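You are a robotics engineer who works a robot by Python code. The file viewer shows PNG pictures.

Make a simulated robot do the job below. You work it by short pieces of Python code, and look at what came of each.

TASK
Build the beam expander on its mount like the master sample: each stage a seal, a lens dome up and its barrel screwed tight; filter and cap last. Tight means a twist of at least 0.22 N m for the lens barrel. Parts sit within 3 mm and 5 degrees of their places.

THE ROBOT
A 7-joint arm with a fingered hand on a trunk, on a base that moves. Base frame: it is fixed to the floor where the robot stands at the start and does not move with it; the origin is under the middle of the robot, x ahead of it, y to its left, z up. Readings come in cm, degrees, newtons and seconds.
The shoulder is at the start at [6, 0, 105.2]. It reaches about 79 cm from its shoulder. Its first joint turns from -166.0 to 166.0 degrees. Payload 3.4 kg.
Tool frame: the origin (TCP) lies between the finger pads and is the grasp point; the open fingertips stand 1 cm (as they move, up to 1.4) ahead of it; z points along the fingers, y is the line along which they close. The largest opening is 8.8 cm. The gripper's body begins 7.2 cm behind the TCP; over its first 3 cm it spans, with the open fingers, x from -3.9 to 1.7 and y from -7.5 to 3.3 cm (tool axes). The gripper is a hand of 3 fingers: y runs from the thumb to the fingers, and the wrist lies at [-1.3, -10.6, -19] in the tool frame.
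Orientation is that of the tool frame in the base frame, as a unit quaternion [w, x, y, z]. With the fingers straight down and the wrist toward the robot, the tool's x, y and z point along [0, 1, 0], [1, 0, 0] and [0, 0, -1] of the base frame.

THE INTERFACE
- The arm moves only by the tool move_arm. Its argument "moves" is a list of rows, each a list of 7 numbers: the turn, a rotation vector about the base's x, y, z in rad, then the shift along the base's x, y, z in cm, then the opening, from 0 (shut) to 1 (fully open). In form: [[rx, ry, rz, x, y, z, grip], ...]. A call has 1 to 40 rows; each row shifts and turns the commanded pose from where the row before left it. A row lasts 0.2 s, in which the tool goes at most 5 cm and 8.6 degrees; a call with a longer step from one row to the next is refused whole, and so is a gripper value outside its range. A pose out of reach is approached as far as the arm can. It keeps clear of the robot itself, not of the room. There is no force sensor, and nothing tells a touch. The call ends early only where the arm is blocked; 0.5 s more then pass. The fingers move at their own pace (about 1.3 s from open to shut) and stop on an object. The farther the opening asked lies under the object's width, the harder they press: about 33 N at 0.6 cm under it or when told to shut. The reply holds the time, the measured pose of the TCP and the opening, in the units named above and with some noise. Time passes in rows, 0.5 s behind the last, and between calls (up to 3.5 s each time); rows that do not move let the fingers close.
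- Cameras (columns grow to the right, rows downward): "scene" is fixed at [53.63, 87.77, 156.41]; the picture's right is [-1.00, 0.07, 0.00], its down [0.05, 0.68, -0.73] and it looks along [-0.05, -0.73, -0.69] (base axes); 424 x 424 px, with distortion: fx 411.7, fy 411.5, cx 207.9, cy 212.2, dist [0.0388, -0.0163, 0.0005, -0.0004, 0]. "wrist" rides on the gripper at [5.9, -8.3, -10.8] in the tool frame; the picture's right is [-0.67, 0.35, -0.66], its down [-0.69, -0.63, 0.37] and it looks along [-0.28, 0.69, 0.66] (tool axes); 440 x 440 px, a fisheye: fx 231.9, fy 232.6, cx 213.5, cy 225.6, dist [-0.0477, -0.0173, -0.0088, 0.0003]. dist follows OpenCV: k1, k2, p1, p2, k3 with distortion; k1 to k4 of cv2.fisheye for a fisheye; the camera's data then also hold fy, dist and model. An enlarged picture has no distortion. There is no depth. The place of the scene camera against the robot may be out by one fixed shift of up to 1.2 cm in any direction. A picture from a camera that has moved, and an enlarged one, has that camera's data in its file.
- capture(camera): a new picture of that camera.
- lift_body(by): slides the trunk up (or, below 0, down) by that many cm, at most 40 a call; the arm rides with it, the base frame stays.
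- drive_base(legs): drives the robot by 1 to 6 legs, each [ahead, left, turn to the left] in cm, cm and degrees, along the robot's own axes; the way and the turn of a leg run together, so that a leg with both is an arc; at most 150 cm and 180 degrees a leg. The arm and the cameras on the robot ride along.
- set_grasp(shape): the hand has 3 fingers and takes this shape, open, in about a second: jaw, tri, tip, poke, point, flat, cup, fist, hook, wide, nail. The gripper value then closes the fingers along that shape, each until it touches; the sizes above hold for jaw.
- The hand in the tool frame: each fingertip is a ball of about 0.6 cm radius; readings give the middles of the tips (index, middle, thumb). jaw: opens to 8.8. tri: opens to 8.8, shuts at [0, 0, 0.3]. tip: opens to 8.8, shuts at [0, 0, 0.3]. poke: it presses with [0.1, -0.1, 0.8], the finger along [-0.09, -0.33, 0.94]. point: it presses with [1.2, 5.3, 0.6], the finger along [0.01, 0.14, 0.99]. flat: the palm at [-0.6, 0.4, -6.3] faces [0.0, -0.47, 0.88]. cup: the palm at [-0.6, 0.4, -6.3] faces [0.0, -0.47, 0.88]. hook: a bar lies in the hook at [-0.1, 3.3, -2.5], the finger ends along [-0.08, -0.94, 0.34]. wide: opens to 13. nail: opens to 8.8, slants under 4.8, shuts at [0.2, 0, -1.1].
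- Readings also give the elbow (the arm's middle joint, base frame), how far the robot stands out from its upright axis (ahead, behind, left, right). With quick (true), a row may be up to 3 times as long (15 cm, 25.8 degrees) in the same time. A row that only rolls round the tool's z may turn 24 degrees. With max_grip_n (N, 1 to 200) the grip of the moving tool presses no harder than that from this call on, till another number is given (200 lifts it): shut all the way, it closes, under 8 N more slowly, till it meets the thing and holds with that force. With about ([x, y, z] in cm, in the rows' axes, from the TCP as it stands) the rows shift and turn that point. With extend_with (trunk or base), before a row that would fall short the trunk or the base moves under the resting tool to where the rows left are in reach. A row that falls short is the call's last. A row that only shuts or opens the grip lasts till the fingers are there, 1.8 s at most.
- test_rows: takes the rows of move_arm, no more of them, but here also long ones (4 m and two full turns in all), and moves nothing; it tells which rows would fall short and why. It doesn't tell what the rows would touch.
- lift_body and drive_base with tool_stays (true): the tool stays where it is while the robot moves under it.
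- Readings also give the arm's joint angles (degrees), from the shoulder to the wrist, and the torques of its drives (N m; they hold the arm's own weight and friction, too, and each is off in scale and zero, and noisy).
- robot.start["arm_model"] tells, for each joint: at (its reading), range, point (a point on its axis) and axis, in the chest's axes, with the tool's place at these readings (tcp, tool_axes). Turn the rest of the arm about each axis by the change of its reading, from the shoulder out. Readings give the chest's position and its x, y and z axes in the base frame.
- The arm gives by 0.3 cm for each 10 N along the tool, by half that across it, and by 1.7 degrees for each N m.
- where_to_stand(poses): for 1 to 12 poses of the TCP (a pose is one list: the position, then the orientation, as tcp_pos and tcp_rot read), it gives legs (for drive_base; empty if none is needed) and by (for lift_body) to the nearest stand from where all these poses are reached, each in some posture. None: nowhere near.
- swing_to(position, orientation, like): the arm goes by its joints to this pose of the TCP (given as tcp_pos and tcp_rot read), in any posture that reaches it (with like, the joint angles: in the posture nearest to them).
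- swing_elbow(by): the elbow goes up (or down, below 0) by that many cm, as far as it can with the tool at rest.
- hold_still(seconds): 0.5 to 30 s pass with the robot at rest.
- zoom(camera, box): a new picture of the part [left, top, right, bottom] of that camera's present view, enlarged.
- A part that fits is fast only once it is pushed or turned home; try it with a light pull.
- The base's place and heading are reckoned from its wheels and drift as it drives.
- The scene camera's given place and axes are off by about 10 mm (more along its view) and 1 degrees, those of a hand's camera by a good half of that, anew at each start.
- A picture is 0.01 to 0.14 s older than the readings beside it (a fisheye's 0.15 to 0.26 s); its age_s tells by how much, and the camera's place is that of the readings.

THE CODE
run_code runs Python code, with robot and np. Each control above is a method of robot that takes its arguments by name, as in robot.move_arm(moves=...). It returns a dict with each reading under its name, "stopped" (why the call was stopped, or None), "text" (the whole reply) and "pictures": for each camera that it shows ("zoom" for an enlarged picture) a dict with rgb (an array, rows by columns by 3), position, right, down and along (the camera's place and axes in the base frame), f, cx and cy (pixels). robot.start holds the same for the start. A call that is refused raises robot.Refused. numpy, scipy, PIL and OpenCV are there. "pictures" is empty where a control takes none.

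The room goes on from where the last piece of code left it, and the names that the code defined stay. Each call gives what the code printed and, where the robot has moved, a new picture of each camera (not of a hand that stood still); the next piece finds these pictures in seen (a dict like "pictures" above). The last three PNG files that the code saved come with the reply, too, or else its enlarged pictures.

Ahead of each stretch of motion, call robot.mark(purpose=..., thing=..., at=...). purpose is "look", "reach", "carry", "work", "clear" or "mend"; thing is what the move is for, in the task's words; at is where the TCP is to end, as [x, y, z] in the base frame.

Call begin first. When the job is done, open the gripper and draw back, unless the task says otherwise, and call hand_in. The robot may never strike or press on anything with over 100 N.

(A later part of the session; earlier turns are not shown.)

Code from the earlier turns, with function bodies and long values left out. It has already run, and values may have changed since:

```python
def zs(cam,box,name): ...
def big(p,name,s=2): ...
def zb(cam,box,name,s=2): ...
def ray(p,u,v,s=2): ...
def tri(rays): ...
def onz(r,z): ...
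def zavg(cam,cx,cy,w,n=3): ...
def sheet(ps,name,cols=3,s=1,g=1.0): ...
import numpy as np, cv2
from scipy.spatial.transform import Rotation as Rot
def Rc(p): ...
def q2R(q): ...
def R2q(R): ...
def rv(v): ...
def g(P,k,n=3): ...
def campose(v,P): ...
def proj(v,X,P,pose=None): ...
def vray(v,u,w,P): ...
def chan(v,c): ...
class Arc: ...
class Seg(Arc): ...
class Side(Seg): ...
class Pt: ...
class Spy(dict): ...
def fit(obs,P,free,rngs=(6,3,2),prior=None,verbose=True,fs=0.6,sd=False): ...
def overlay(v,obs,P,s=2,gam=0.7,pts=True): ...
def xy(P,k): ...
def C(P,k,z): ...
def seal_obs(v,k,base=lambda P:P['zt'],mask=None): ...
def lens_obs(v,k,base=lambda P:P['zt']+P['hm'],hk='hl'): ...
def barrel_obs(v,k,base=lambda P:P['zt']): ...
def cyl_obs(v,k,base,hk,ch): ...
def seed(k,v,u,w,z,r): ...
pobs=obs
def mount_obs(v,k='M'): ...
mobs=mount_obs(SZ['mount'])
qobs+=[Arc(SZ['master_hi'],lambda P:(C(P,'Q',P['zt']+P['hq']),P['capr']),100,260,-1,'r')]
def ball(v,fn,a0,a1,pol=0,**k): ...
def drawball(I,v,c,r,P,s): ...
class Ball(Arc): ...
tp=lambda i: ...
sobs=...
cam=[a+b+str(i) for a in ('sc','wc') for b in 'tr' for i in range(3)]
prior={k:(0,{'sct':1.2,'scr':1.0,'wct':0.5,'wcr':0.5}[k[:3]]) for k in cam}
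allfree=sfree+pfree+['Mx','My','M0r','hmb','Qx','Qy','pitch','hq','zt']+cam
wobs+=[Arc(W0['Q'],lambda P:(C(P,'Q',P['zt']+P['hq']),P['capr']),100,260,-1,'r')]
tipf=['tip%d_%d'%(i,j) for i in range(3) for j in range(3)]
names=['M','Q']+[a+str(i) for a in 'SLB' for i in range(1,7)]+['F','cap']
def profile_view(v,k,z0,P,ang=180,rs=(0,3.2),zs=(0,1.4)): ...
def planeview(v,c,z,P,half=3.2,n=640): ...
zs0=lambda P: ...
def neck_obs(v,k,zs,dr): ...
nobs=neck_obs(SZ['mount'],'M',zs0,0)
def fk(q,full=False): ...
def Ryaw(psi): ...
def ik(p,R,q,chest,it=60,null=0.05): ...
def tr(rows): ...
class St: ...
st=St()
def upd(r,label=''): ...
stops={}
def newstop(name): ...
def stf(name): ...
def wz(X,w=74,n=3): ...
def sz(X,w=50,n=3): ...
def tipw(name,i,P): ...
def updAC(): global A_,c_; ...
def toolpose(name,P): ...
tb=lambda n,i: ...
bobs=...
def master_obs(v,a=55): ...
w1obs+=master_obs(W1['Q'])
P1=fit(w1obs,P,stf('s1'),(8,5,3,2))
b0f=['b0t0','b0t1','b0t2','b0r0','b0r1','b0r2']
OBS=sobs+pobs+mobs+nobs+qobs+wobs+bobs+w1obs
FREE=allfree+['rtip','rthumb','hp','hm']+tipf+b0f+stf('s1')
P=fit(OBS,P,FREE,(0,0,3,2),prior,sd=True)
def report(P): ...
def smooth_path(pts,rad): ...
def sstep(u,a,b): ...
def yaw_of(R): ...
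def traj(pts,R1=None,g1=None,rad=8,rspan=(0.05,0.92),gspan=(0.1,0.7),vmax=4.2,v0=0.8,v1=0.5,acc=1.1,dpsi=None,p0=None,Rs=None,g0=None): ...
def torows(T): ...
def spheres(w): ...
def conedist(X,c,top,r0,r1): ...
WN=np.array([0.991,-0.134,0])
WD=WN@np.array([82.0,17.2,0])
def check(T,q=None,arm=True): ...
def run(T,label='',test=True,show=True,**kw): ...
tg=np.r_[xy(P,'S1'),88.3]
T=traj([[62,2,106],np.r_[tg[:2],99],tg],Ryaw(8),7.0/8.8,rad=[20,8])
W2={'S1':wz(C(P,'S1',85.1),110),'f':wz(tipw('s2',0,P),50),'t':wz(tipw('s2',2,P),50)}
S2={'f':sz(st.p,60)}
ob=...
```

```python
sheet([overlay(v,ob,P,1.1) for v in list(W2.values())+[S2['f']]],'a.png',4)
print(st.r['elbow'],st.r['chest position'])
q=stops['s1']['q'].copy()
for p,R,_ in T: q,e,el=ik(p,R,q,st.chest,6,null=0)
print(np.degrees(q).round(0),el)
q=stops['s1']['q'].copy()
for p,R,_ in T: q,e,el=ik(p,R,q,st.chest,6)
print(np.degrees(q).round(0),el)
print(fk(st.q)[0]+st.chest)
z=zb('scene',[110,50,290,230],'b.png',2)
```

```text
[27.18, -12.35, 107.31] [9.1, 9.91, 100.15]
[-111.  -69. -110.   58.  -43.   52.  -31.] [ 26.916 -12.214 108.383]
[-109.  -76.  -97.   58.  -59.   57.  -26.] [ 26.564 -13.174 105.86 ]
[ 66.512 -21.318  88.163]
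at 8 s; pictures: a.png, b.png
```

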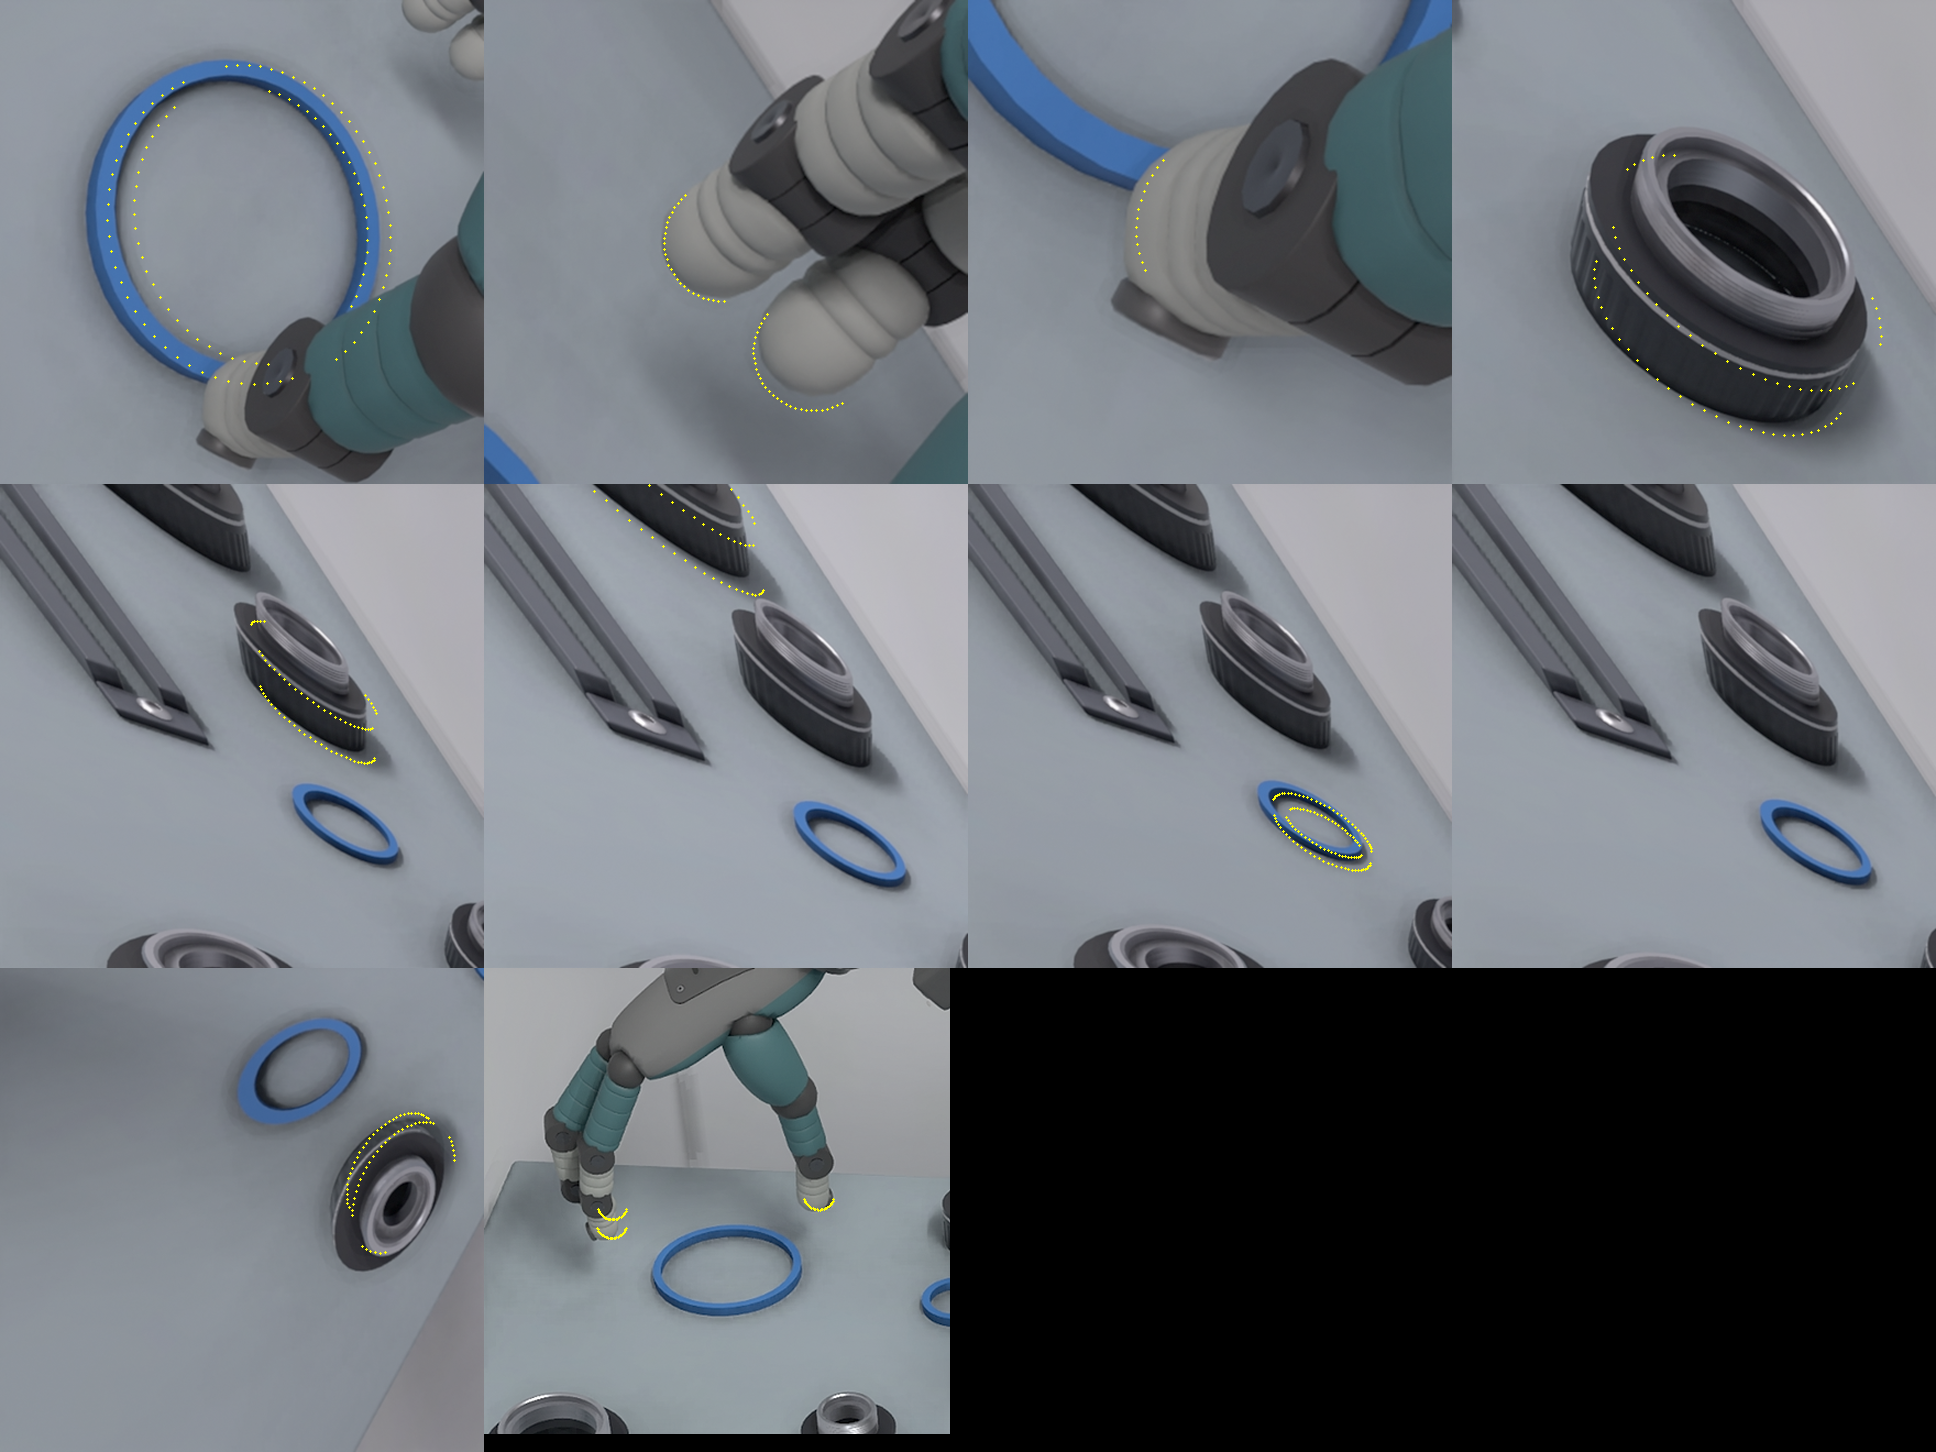

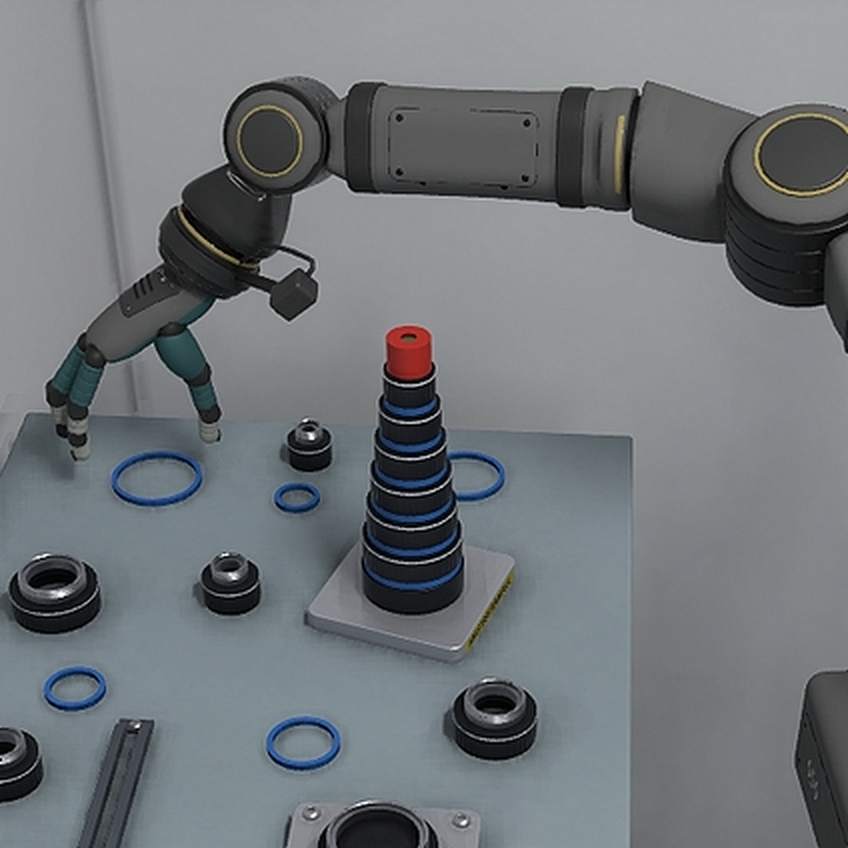

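```python
print(robot.test_rows(moves=[[0,0,0,0,0,0,st.g]]))
print([ (st.cp+st.cR@t).round(2) for t in st.tips])
def thumbmask(v):
    I=np.asarray(v['rgb'],np.float32); blue=((I[...,2]-I[...,1])>22)&((I[...,2]-I[...,0])>45)
    near=cv2.dilate(blue.astype(np.uint8),np.ones((5,5),np.uint8))
    return lambda e: near[np.clip(e[:,1].astype(int),0,near.shape[0]-1),np.clip(e[:,0].astype(int),0,near.shape[1]-1)]>0
W2['S6']=W2['B6']
w2obs=seal_obs(W2['S1'],'S1',mask=thumbmask(W2['S1']))+sum([barrel_obs(W2[k],k) for k in ['B2','B4','B6']],[])+seal_obs(W2['S5'],'S5')+seal_obs(W2['S6'],'S6')
P1=fit(w2obs,P,stf('s2'),(22,14,8,5,3,2),{k:(0,0.5) for k in stf('s2')});print({k:round(P1[k],3) for k in stf('s2')})
sheet([overlay(W2[k],w2obs,P1,1.4) for k in ['S1','B2','B4','S5','B6']],'a.png',3)
```

```text
{'stopped': None, 'text': 'every row is in reach\nfingertips at the last pose, as now bent (base frame): [[70.3, -20.2, 88.0], [70.5, -21.6, 88.0], [62.1, -21.8, 88.1]]', 'every row is in reach': '', 'fingertips at the last pose, as now bent (base frame)': [[70.3, -20.2, 88.0], [70.5, -21.6, 88.0], [62.1, -21.8, 88.1]], 'pictures': {}}
[array([ 70.22, -20.05,  88.05]), array([ 70.33, -21.46,  88.02]), array([ 62.11, -21.64,  88.07])]
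n 461 med|r| 0.23 out 3%
{'s2_t0': 0.323, 's2_t1': -0.288, 's2_t2': -0.184, 's2_r0': -0.064, 's2_r1': -0.29, 's2_r2': 0.041}
at 8 s; pictures: scene, wrist, a.png
```

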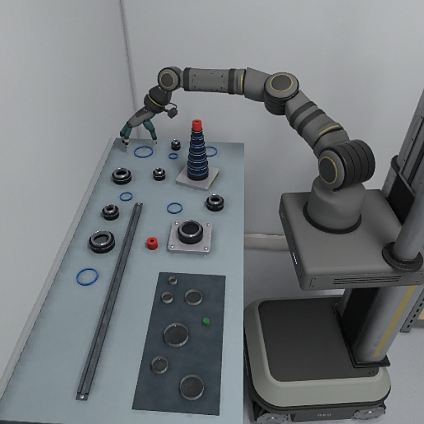

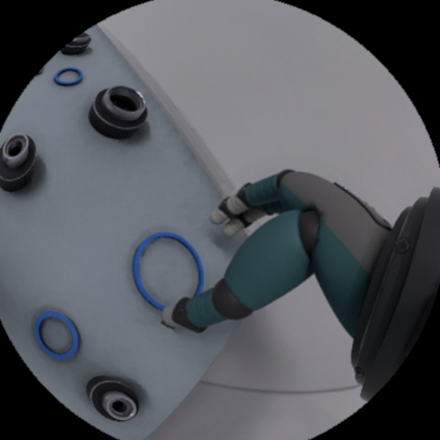

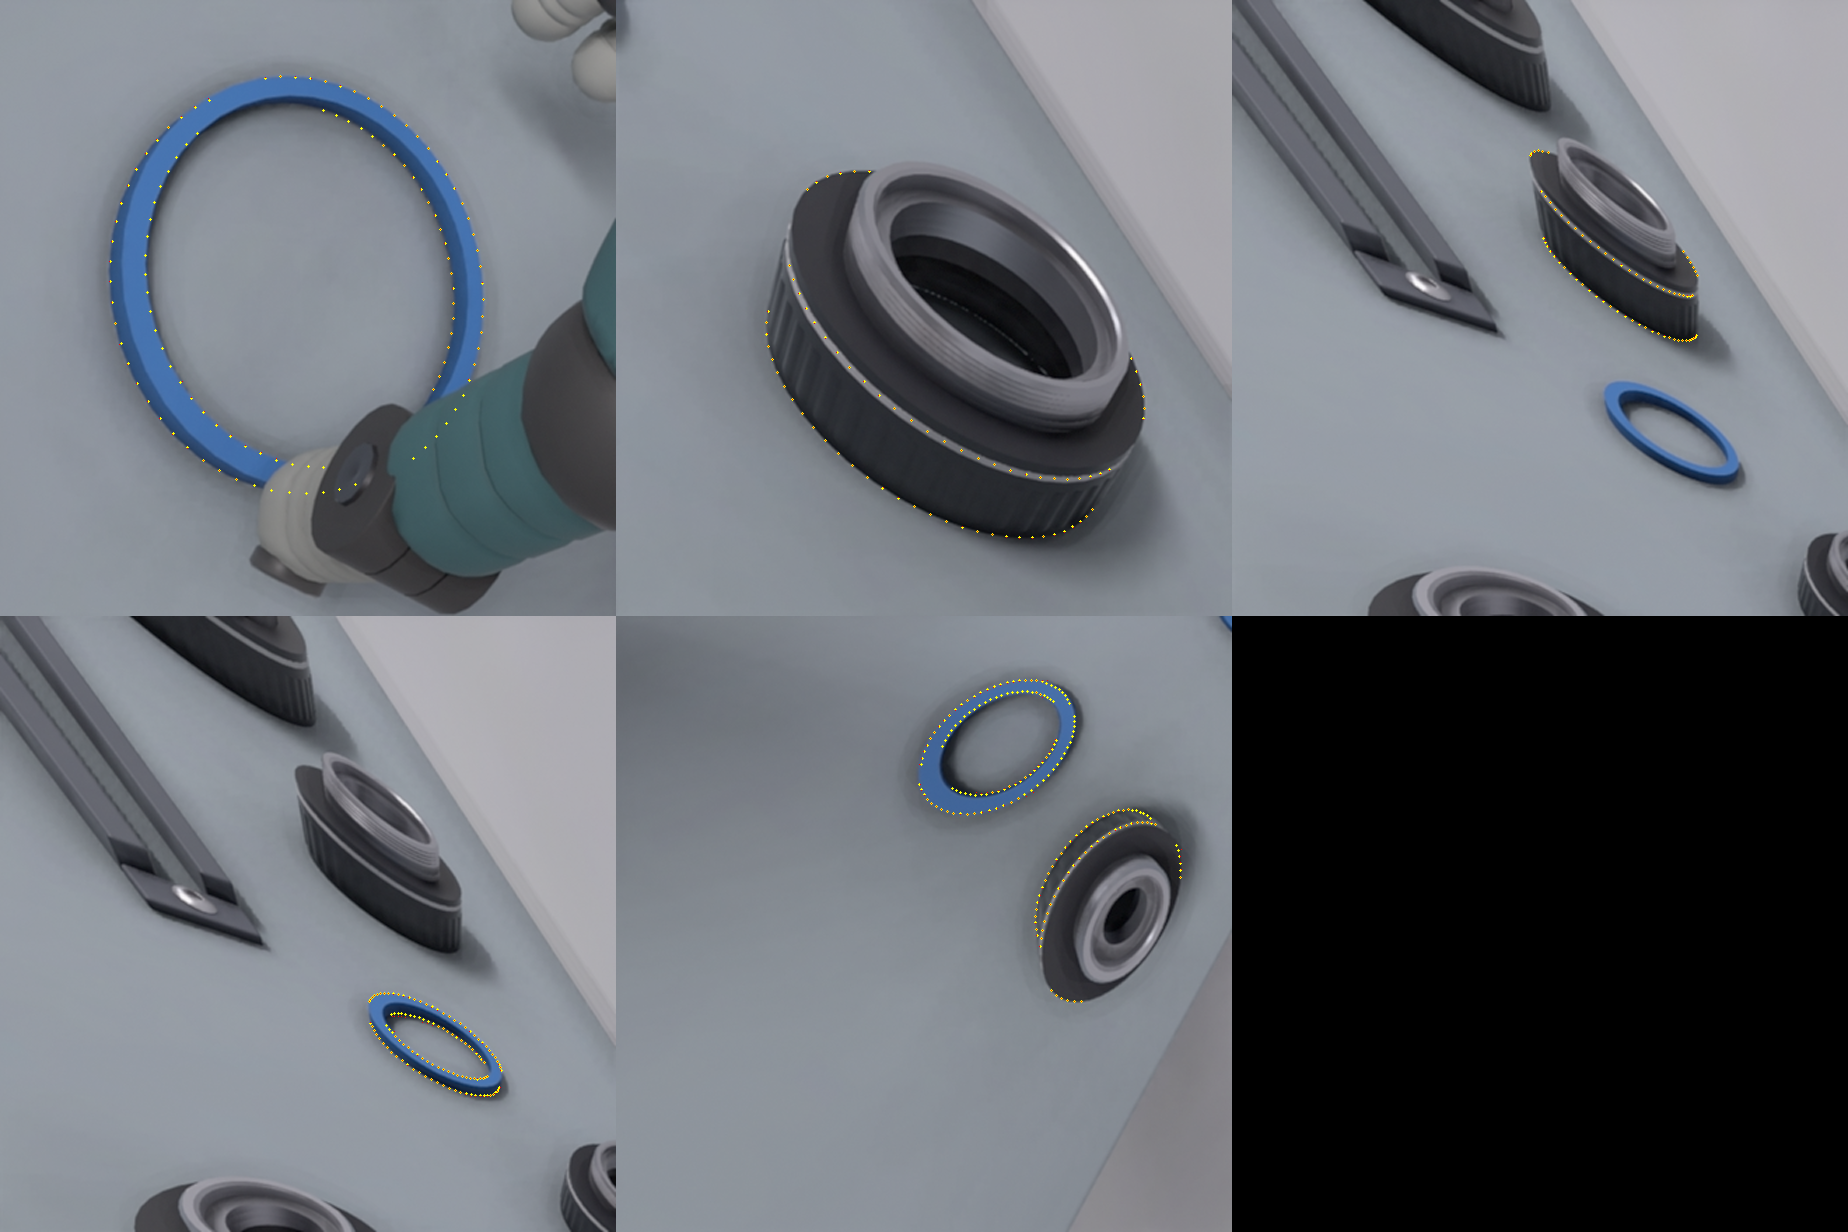

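```python
_proj0=proj
def proj(v,X,P,pose=None):
    u=_proj0(v,X,P,pose); k='sf' if v['cam']=='scene' else 'wf'
    c=np.array([v['cx'],v['cy']]); return c+(u-c)*(1+0.01*np.array([P.get(k+'0',0.),P.get(k+'0',0.)+P.get(k+'1',0.)]))
P.update({k:P1[k] for k in stf('s2')})
for i in range(3): prior['s2_t%d'%i]=(0,0.1);prior['s2_r%d'%i]=(0,0.15)
ff=['sf0','sf1','wf0','wf1']
for k in ff: prior[k]=(0,0.5)
def tipw(name,i,P):
    p,R=toolpose(name,P); return p+R@(stops[name]['tips'][i]+g(P,'tip%d_'%i)+g(P,name+'_k%d_'%i))
b2=[Ball(W2['f'],tb('s2',0),90,230,-1,thr=.5),Ball(W2['f'],tb('s2',1),60,220,-1,thr=.5),Ball(W2['t'],tb('s2',2),150,220,-1,thr=.5)]
for o in b2:o.w=0.3
kf=['s2_k%d_%d'%(i,j) for i in range(3) for j in range(3)]
P1=fit(b2,P,kf,(15,8,3),{k:(0,0.03) for k in kf});print([g(P1,'s2_k%d_'%i) for i in range(3)])
P.update({k:P1[k] for k in kf}); prior.update({k:(0,0.06) for k in kf})
OBS2=OBS+w2obs+b2
P2=fit(OBS2,P,FREE+stf('s2')+ff+kf,(0,0,4,2,2),prior,sd=True)
report(P2);print({k:(round(P2[k],3),round(P2['_sd'][k],3)) for k in stf('s1')+stf('s2')+ff});print([g(P2,'s2_k%d_'%i) for i in range(3)])
S2['g']=sz(tipw('s2',0,P2),24);S2['t']=sz(tipw('s2',2,P2),24)
ob=[Ball(S2[k],tb('s2',i),20,160) for i in range(3) for k in 'gt']
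sheet([overlay(v,w2obs+b2+ob,P2,1.4) for v in [W2['S1'],W2['B2'],W2['f'],W2['t'],S2['g'],S2['t']]],'a.png',3)
```

```text
n 57 med|r| 0.32 out 4%
[array([ 0.004,  0.025, -0.024]), array([-0.018,  0.034, -0.045]), array([ 0.048, -0.035,  0.033])]
n 5469 med|r| 0.12 out 1%
{'sct0': (0.522, 0.088), 'sct1': (-0.81, 0.066), 'sct2': (-1.071, 0.122), 'scr0': (-1.058, 0.039), 'scr1': (0.032, 0.062), 'scr2': (0.248, 0.059), 'wct0': (0.372, 0.033), 'wct1': (0.262, 0.032), 'wct2': (-0.127, 0.048), 'wcr0': (0.931, 0.061), 'wcr1': (-0.175, 0.054), 'wcr2': (0.093, 0.07), 'b0t0': (-0.041, 0.039), 'b0t1': (0.029, 0.042), 'b0t2': (-0.136, 0.033), 'b0r0': (-0.064, 0.031), 'b0r1': (0.009, 0.032), 'b0r2': (0.168, 0.04), 'zt': (84.997, 0.057), 'hm': (0.259, 0.012), 'rtip': (0.578, 0.014), 'rthumb': (0.62, 0.024), 'hp': (1.199, 0.021), 'hs': (0.386, 0.005), 'hl': (0.92, 0.004), 'hb': (1.77, 0.01), 'hw': (1.5, 0.004), 'hc': (1.897, 0.017), 'hf': (0.924, 0.013), 'hmb': (3.034, 0.018), 'pitch': (2.201, 0.003), 'hq': (18.112, 0.026)}
tips [[0.029, -0.011, -0.024], [-0.018, -0.033, 0.028], [-0.01, 0.043, -0.001]]
M 52.55 17.42 d6.057; Q 49.63 -7.00 d6.030; S1 65.92 -20.90 d5.901; S2 45.60 -19.93 d5.288; S3 75.91 27.79 d4.694; S4 56.41 6.06 d4.099; S5 69.56 0.49 d3.500; S6 56.68 -18.08 d2.903; L1 56.24 43.93 d4.690; L2 53.57 54.41 d4.089; L3 52.51 35.31 d3.495; L4 59.32 49.94 d2.894; L5 58.07 34.99 d2.292; L6 56.89 30.57 d1.692; B1 73.73 18.02 d5.885; B2 71.32 -7.58 d5.292; B3 45.62 5.62 d4.685; B4 72.81 7.63 d4.089; B5 60.69 -7.83 d3.483; B6 55.80 -22.77 d2.893; F 50.23 41.43 d1.285; cap 61.76 19.36 d2.485
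{'s1_t0': (-0.004, 0.03), 's1_t1': (0.008, 0.029), 's1_t2': (0.029, 0.027), 's1_r0': (0.034, 0.031), 's1_r1': (-0.008, 0.031), 's1_r2': (-0.006, 0.038), 's2_t0': (0.049, 0.093), 's2_t1': (-0.095, 0.081), 's2_t2': (-0.115, 0.049), 's2_r0': (-0.063, 0.047), 's2_r1': (-0.143, 0.086), 's2_r2': (0.013, 0.051), 'sf0': (0.123, 0.102), 'sf1': (0.076, 0.085), 'wf0': (0.128, 0.098), 'wf1': (-0.156, 0.087)}
[array([-0.004,  0.023, -0.024]), array([-0.014,  0.035, -0.043]), array([ 0.041, -0.042,  0.032])]
at 8 s; pictures: a.png
```

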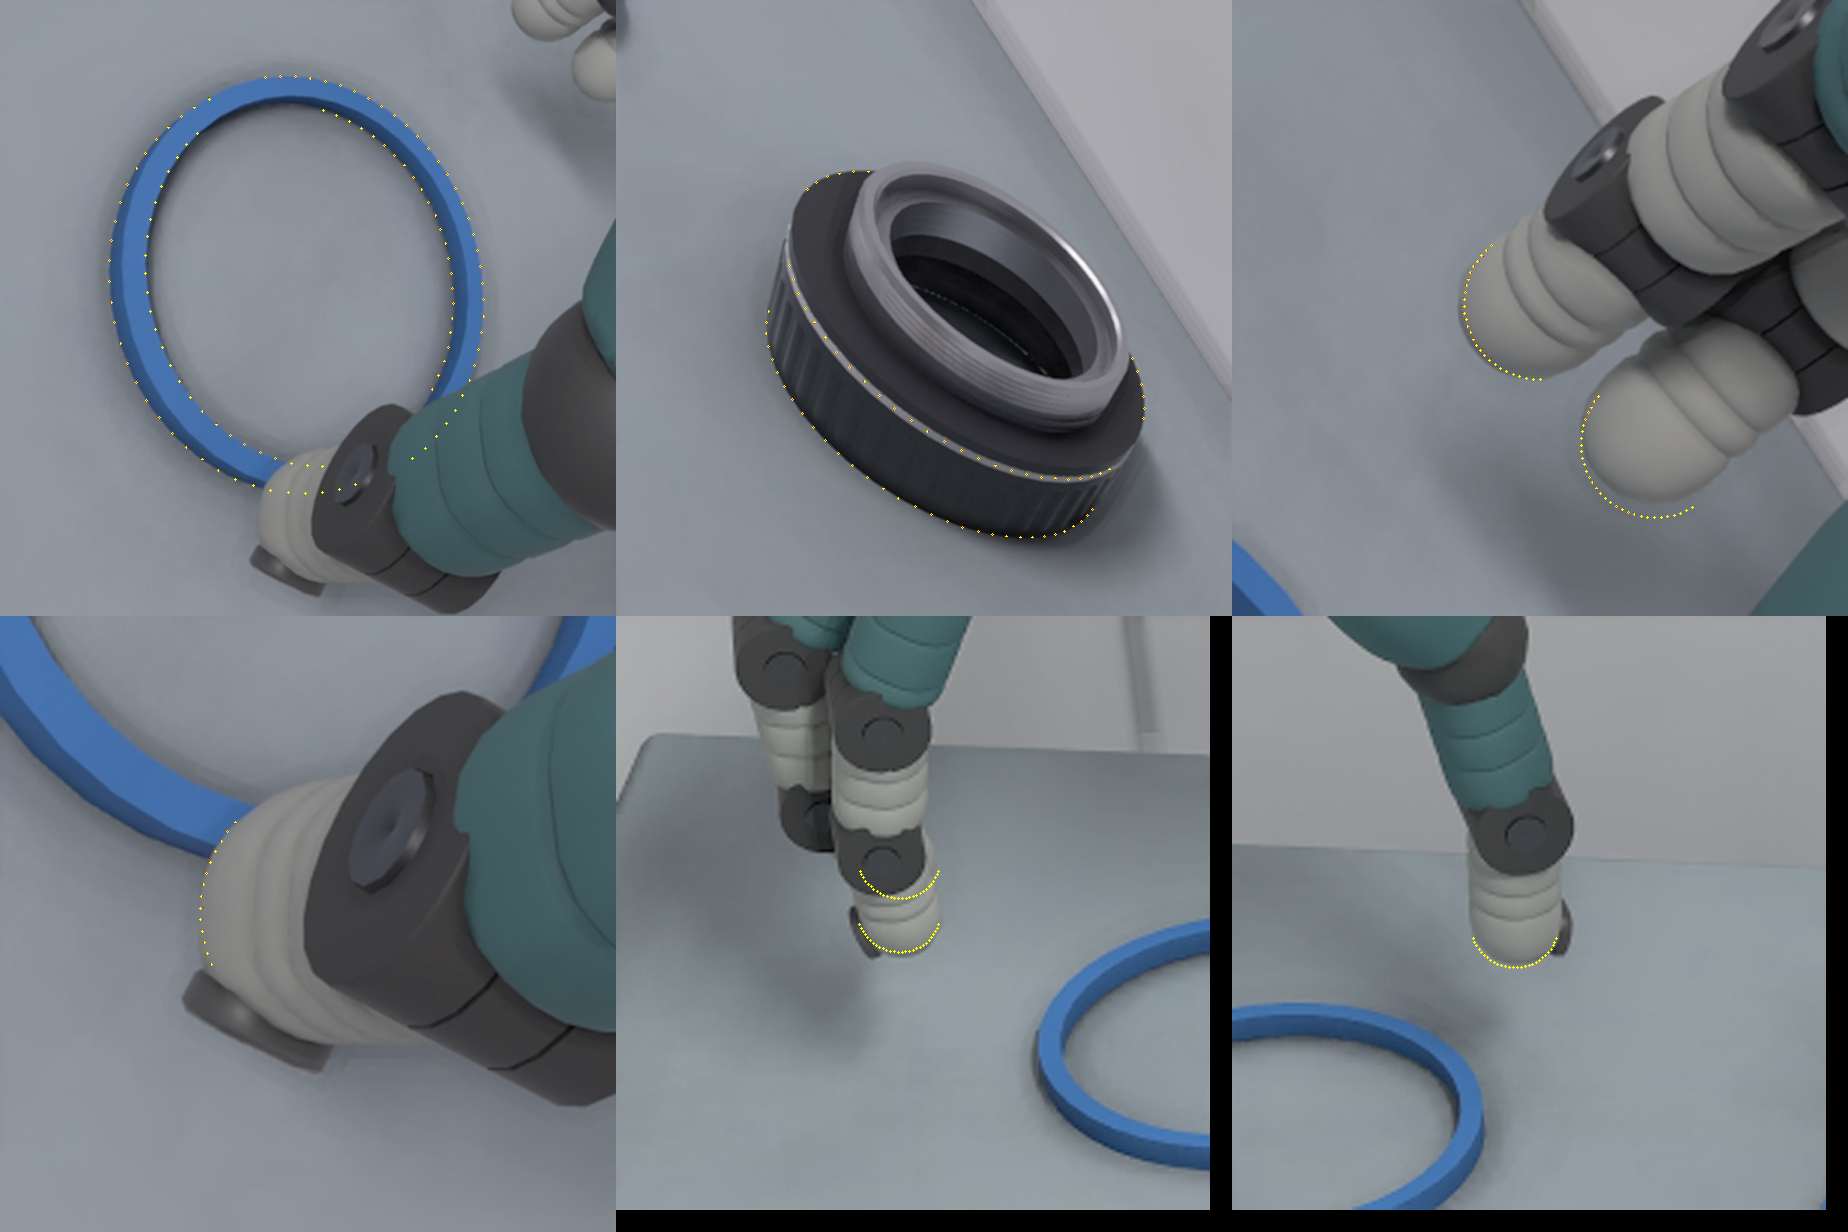

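```python
def seal_obs(v,k,base=lambda P:P['zt'],mask=None):
    top=lambda P,r:(C(P,k,base(P)+P['hs']),P[k+r]); bot=lambda P,r:(C(P,k,base(P)),P[k+r])
    return [Arc(v,lambda P:top(P,'ro'),95,265,-1,'b',mask=mask),Arc(v,lambda P:bot(P,'ro'),-70,70,-1,'b',mask=mask),
            Arc(v,lambda P:top(P,'ri'),-65,65,1,'b',mask=mask),Arc(v,lambda P:bot(P,'ri'),120,240,1,'b',mask=mask)]
P=P2
o1=seal_obs(W2['S1'],'S1')
Pa=fit(o1,P,['S1x','S1y','S1ro','S1ri','hs'],(6,3,2));print(xy(Pa,'S1'),Pa['S1ro'],Pa['S1ri'],Pa['hs'])
for o in o1: print((o.res(Pa)).round(1))
b2=[Ball(W2['f'],tb('s2',0),90,230,0,thr=.5),Ball(W2['f'],tb('s2',1),60,220,0,thr=.5),Ball(W2['t'],tb('s2',2),150,220,0,thr=.5)]
Pa['s2_k1_1']+=0.12
Pa=fit(b2,Pa,kf,(8,5,3),{k:(0,0.02 if k[-1]!='1' else 0.1) for k in kf});print([g(Pa,'s2_k%d_'%i) for i in range(3)])
sheet([overlay(v,o1+b2,Pa,2.2) for v in [W2['S1'],W2['f']]],'a.png',2)
```

```text
n 99 med|r| 0.15 out 0%
[ 65.949 -20.912] 2.9751249510663507 2.6418899166360097 0.31778904562603677
[ 0.4  0.1  0.3  0.   0.2  0.1  0.1  0.1 -0.   0.1 -0.1  0.  -0.1  0.   0.  -0.1  0.  -0.1  0.  -0.  -0.   0.1 -0.1  0.2  0.1  0.3  0.3  0.2]
[ 0.9  1.4  1.5  0.7  0.2  0.2 -0.3 -0.1 -0.5 -0.3 -0.5 -0.6 -0.5 -0.9 -0.4 -0.6 -0.6 -0.3 -0.5  0.  -0.1  0.3  0.5  0.5]
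[-0.2  0.1  0.1 -0.   0.2 -0.   0.3  0.2  0.2  0.2  0.1  0.3  0.   0.3  0.1  0.1  0.1 -0.1  0.2 -0.2  0.1 -0.  -0.2]
[ 0.  -0.  -0.2  0.1 -0.   0.1 -0.   0.   0.2 -0.1  0.1 -0.1 -0.  -0.2 -0.1 -0.2 -0.3 -0.1 -0.5 -0.3 -0.4 -0.5 -0.5 -0.8]
n 74 med|r| 0.31 out 5%
[array([0.024, 0.01 , 0.012]), array([0.017, 0.184, 0.002]), array([ 0.045, -0.054,  0.02 ])]
at 8 s; pictures: a.png
```

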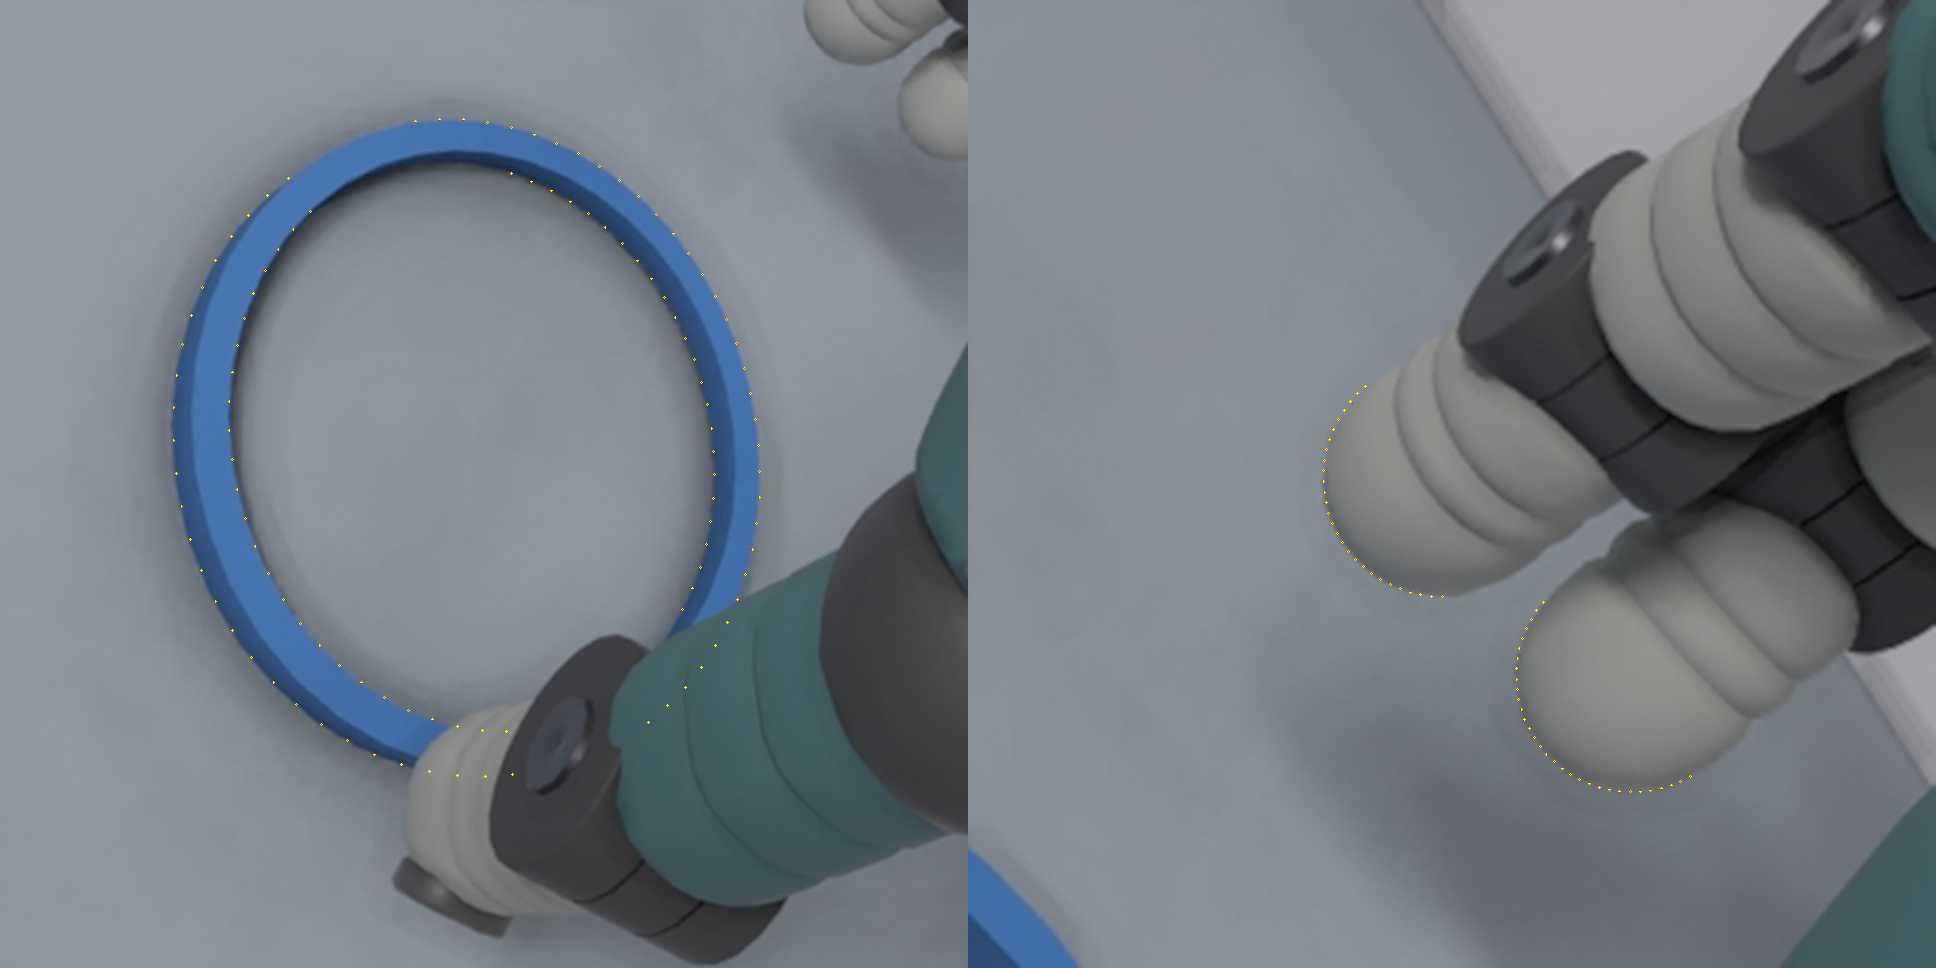

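```python
P.update({k:Pa[k] for k in kf}); P['S1x'],P['S1y']=65.94,-20.905
def true_tool(): return toolpose(st.stop,P)
def grasp_cmd(k,z,off=(-0.1,-0.02),R=None):
    p,Rt=true_tool(); R=st.cR if R is None else R
    tgt=C(P,k,z)-R@np.array([off[0],off[1],0])
    return st.cp+(tgt-p)
tg=grasp_cmd('S1',85.86);print(tg,st.cp)
T=traj([[tg[0],tg[1],tg[2]+1.0],tg],rad=1.0,vmax=1.2,v0=0.4,v1=0.2,acc=0.4)
run(T,'down S1',test=False)
newstop('s3');updAC();print(stops['s3']['pc']-st.cp)
r=robot.move_arm(moves=[[0,0,0,0,0,0,0]],max_grip_n=5);st.g=0;upd(r,'close S1');print(r['text'])
newstop('s4');updAC();print(stops['s4']['pc']-st.cp)
W4={'S1':wz(C(P,'S1',85.1),130)};S4={'S1':sz(C(P,'S1',85.5),44)}
sheet([W4['S1'],S4['S1']],'a.png',2,2,0.7)
```

```text
[ 65.707 -20.557  86.01 ] [ 66.213 -21.095  88.3  ]
down S1 t 9.7 tcp [ 65.93 -20.84  85.97] err [ 0.22 -0.28 -0.04] rot err [ 0.01 -0.16  0.03] w 6.89 tips [[0.48, 4.11, 0.25], [-0.93, 4.03, 0.28], [0.03, -4.14, 0.23]] q [-108.7, -71.9, -108.7, 61.3, -47.3, 49.5, -30.0] tq [0.78, 8.38, 2.8, -2.09, 0.13, -0.47, -0.02]
[ 0.092 -0.274  0.108]
time: 11.1
tcp_pos: [65.79, -20.87, 86.22]
tcp_rot: [0.002, 0.656, 0.755, 0.002]
gripper_width: 4.56
shape: jaw
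fingertips: [[0.53, 2.79, 0.31], [-0.9, 3.12, 0.27], [-0.02, -2.86, 0.18]]
joint angles: [-108.7, -71.8, -108.6, 61.3, -47.2, 49.7, -30.0]
joint torques: [-0.44, 7.38, 1.79, -1.69, -0.01, 0.09, -0.04]
elbow: [26.3, -12.85, 107.36]
joints allow a turn about the tool's z of: [110.0, -20.0]
trunk travel left (down, up): [-47.5, 11.5]
robot x, y, heading: [9.29, 10.09, -0.3]
stands out: [62.5, 27.3, 26.8, 38.4]
chest position: [9.06, 9.93, 100.16]
chest axes: [[1.0, -0.0007, 0.0006], [0.0007, 1.0, 0.0001], [-0.0006, -0.0001, 1.0]]
[ 0.042 -0.368  0.198]
at 11 s; pictures: scene, wrist, a.png
```

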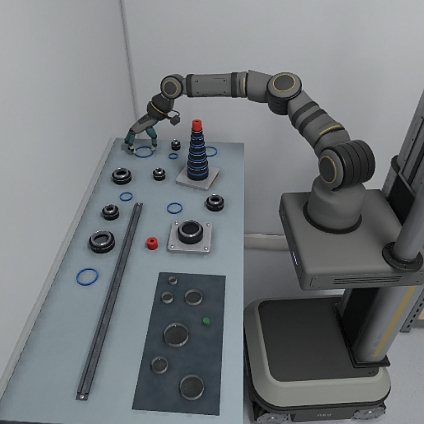

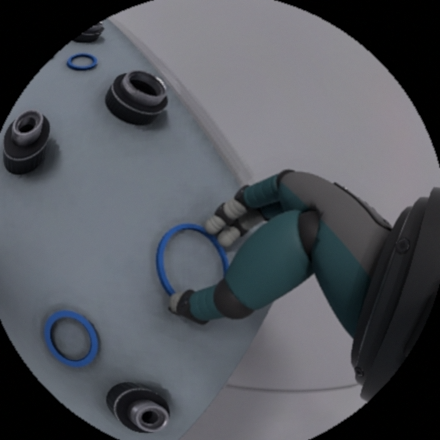

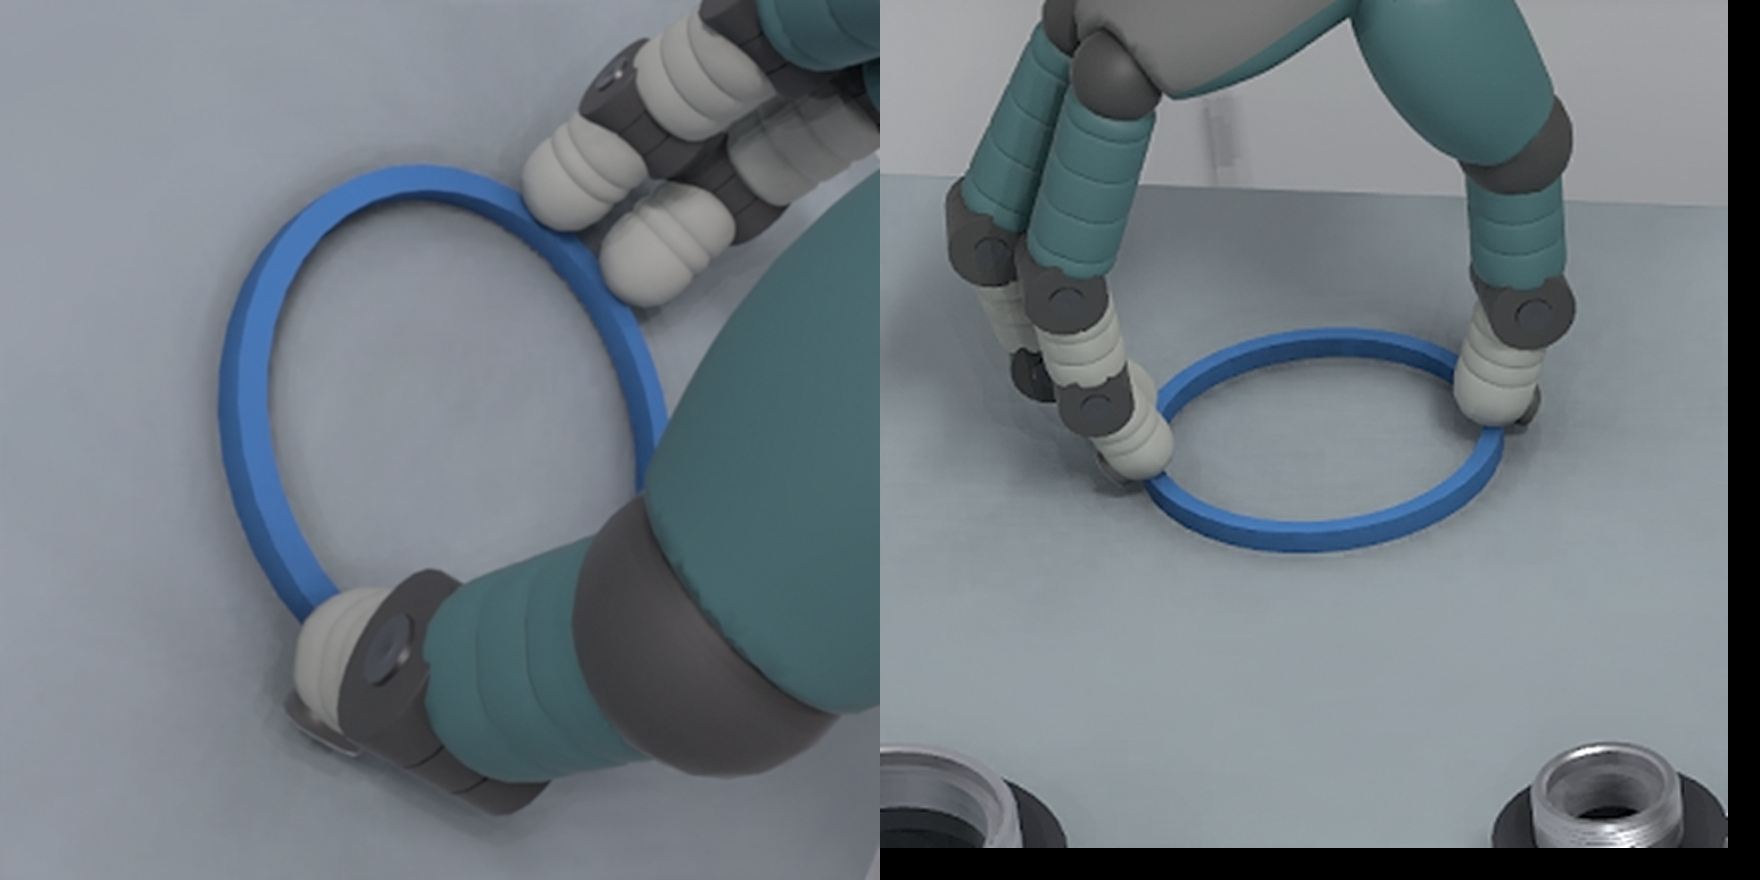

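```python
for k in ['B2','B4','S5','S6','B6','B5']: W4[k]=wz(C(P,k,85.6),74)
W4['f']=wz((tipw('s4',0,P)+tipw('s4',1,P))/2,50);W4['t']=wz(tipw('s4',2,P),50)
S4['g']=sz(tipw('s4',0,P),16,6);S4['t']=sz(tipw('s4',2,P),16,6)
w4obs=sum([barrel_obs(W4[k],k) for k in ['B2','B4','B6','B5']],[])+seal_obs(W4['S5'],'S5')+seal_obs(W4['S6'],'S6')
for k,k2 in zip(stf('s4'),stf('s2')): P[k]=P[k2]
P=fit(w4obs,P,stf('s4'),(10,6,3,2),{k:(0,0.5) for k in stf('s4')});print({k:round(P[k],3) for k in stf('s4')})
print('tool',toolpose('s4',P)[0],[tipw('s4',i,P) for i in range(3)])
b4=[Ball(W4['f'],tb('s4',0),90,230,0,thr=.5),Ball(W4['f'],tb('s4',1),60,220,0,thr=.5),Ball(W4['t'],tb('s4',2),170,260,0,thr=.5),
    Ball(S4['g'],tb('s4',0),-10,110,0,thr=.5),Ball(S4['t'],tb('s4',2),60,190,0,thr=.5)]
kf4=['s4_k%d_%d'%(i,j) for i in range(3) for j in range(3)]
Pa=fit(b4,P,kf4,(12,8,5,3),{k:(0,0.05 if k[-1]!='1' else 0.1) for k in kf4});print([g(Pa,'s4_k%d_'%i) for i in range(3)],[tipw('s4',i,Pa) for i in range(3)])
o1=seal_obs(W4['S1'],'S1')+seal_obs(S4['S1'],'S1')
Pa=fit(o1,Pa,['S1x','S1y'],(6,3,2));print(xy(Pa,'S1'))
sheet([overlay(v,o1+b4,Pa,1.5) for v in [W4['S1'],W4['f'],W4['t'],S4['S1'],S4['g'],S4['t']]],'a.png',3)
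```

```text
n 493 med|r| 0.23 out 6%
{'s4_t0': 0.143, 's4_t1': 0.097, 's4_t2': -0.255, 's4_r0': 0.062, 's4_r1': 0.102, 's4_r2': 0.043}
tool [ 65.891 -20.827  85.953] [array([ 68.565, -19.882,  85.676]), array([ 69.078, -21.301,  85.664]), array([ 63.107, -21.252,  85.765])]
n 121 med|r| 0.42 out 14%
[array([-0.018,  0.018, -0.229]), array([-0.031, -0.002, -0.024]), array([-0.029, -0.152, -0.048])] [array([ 68.584, -19.898,  85.905]), array([ 69.081, -21.332,  85.688]), array([ 62.96 , -21.303,  85.812])]
n 172 med|r| 0.40 out 1%
[ 65.771 -20.937]
at 11 s; pictures: a.png
```

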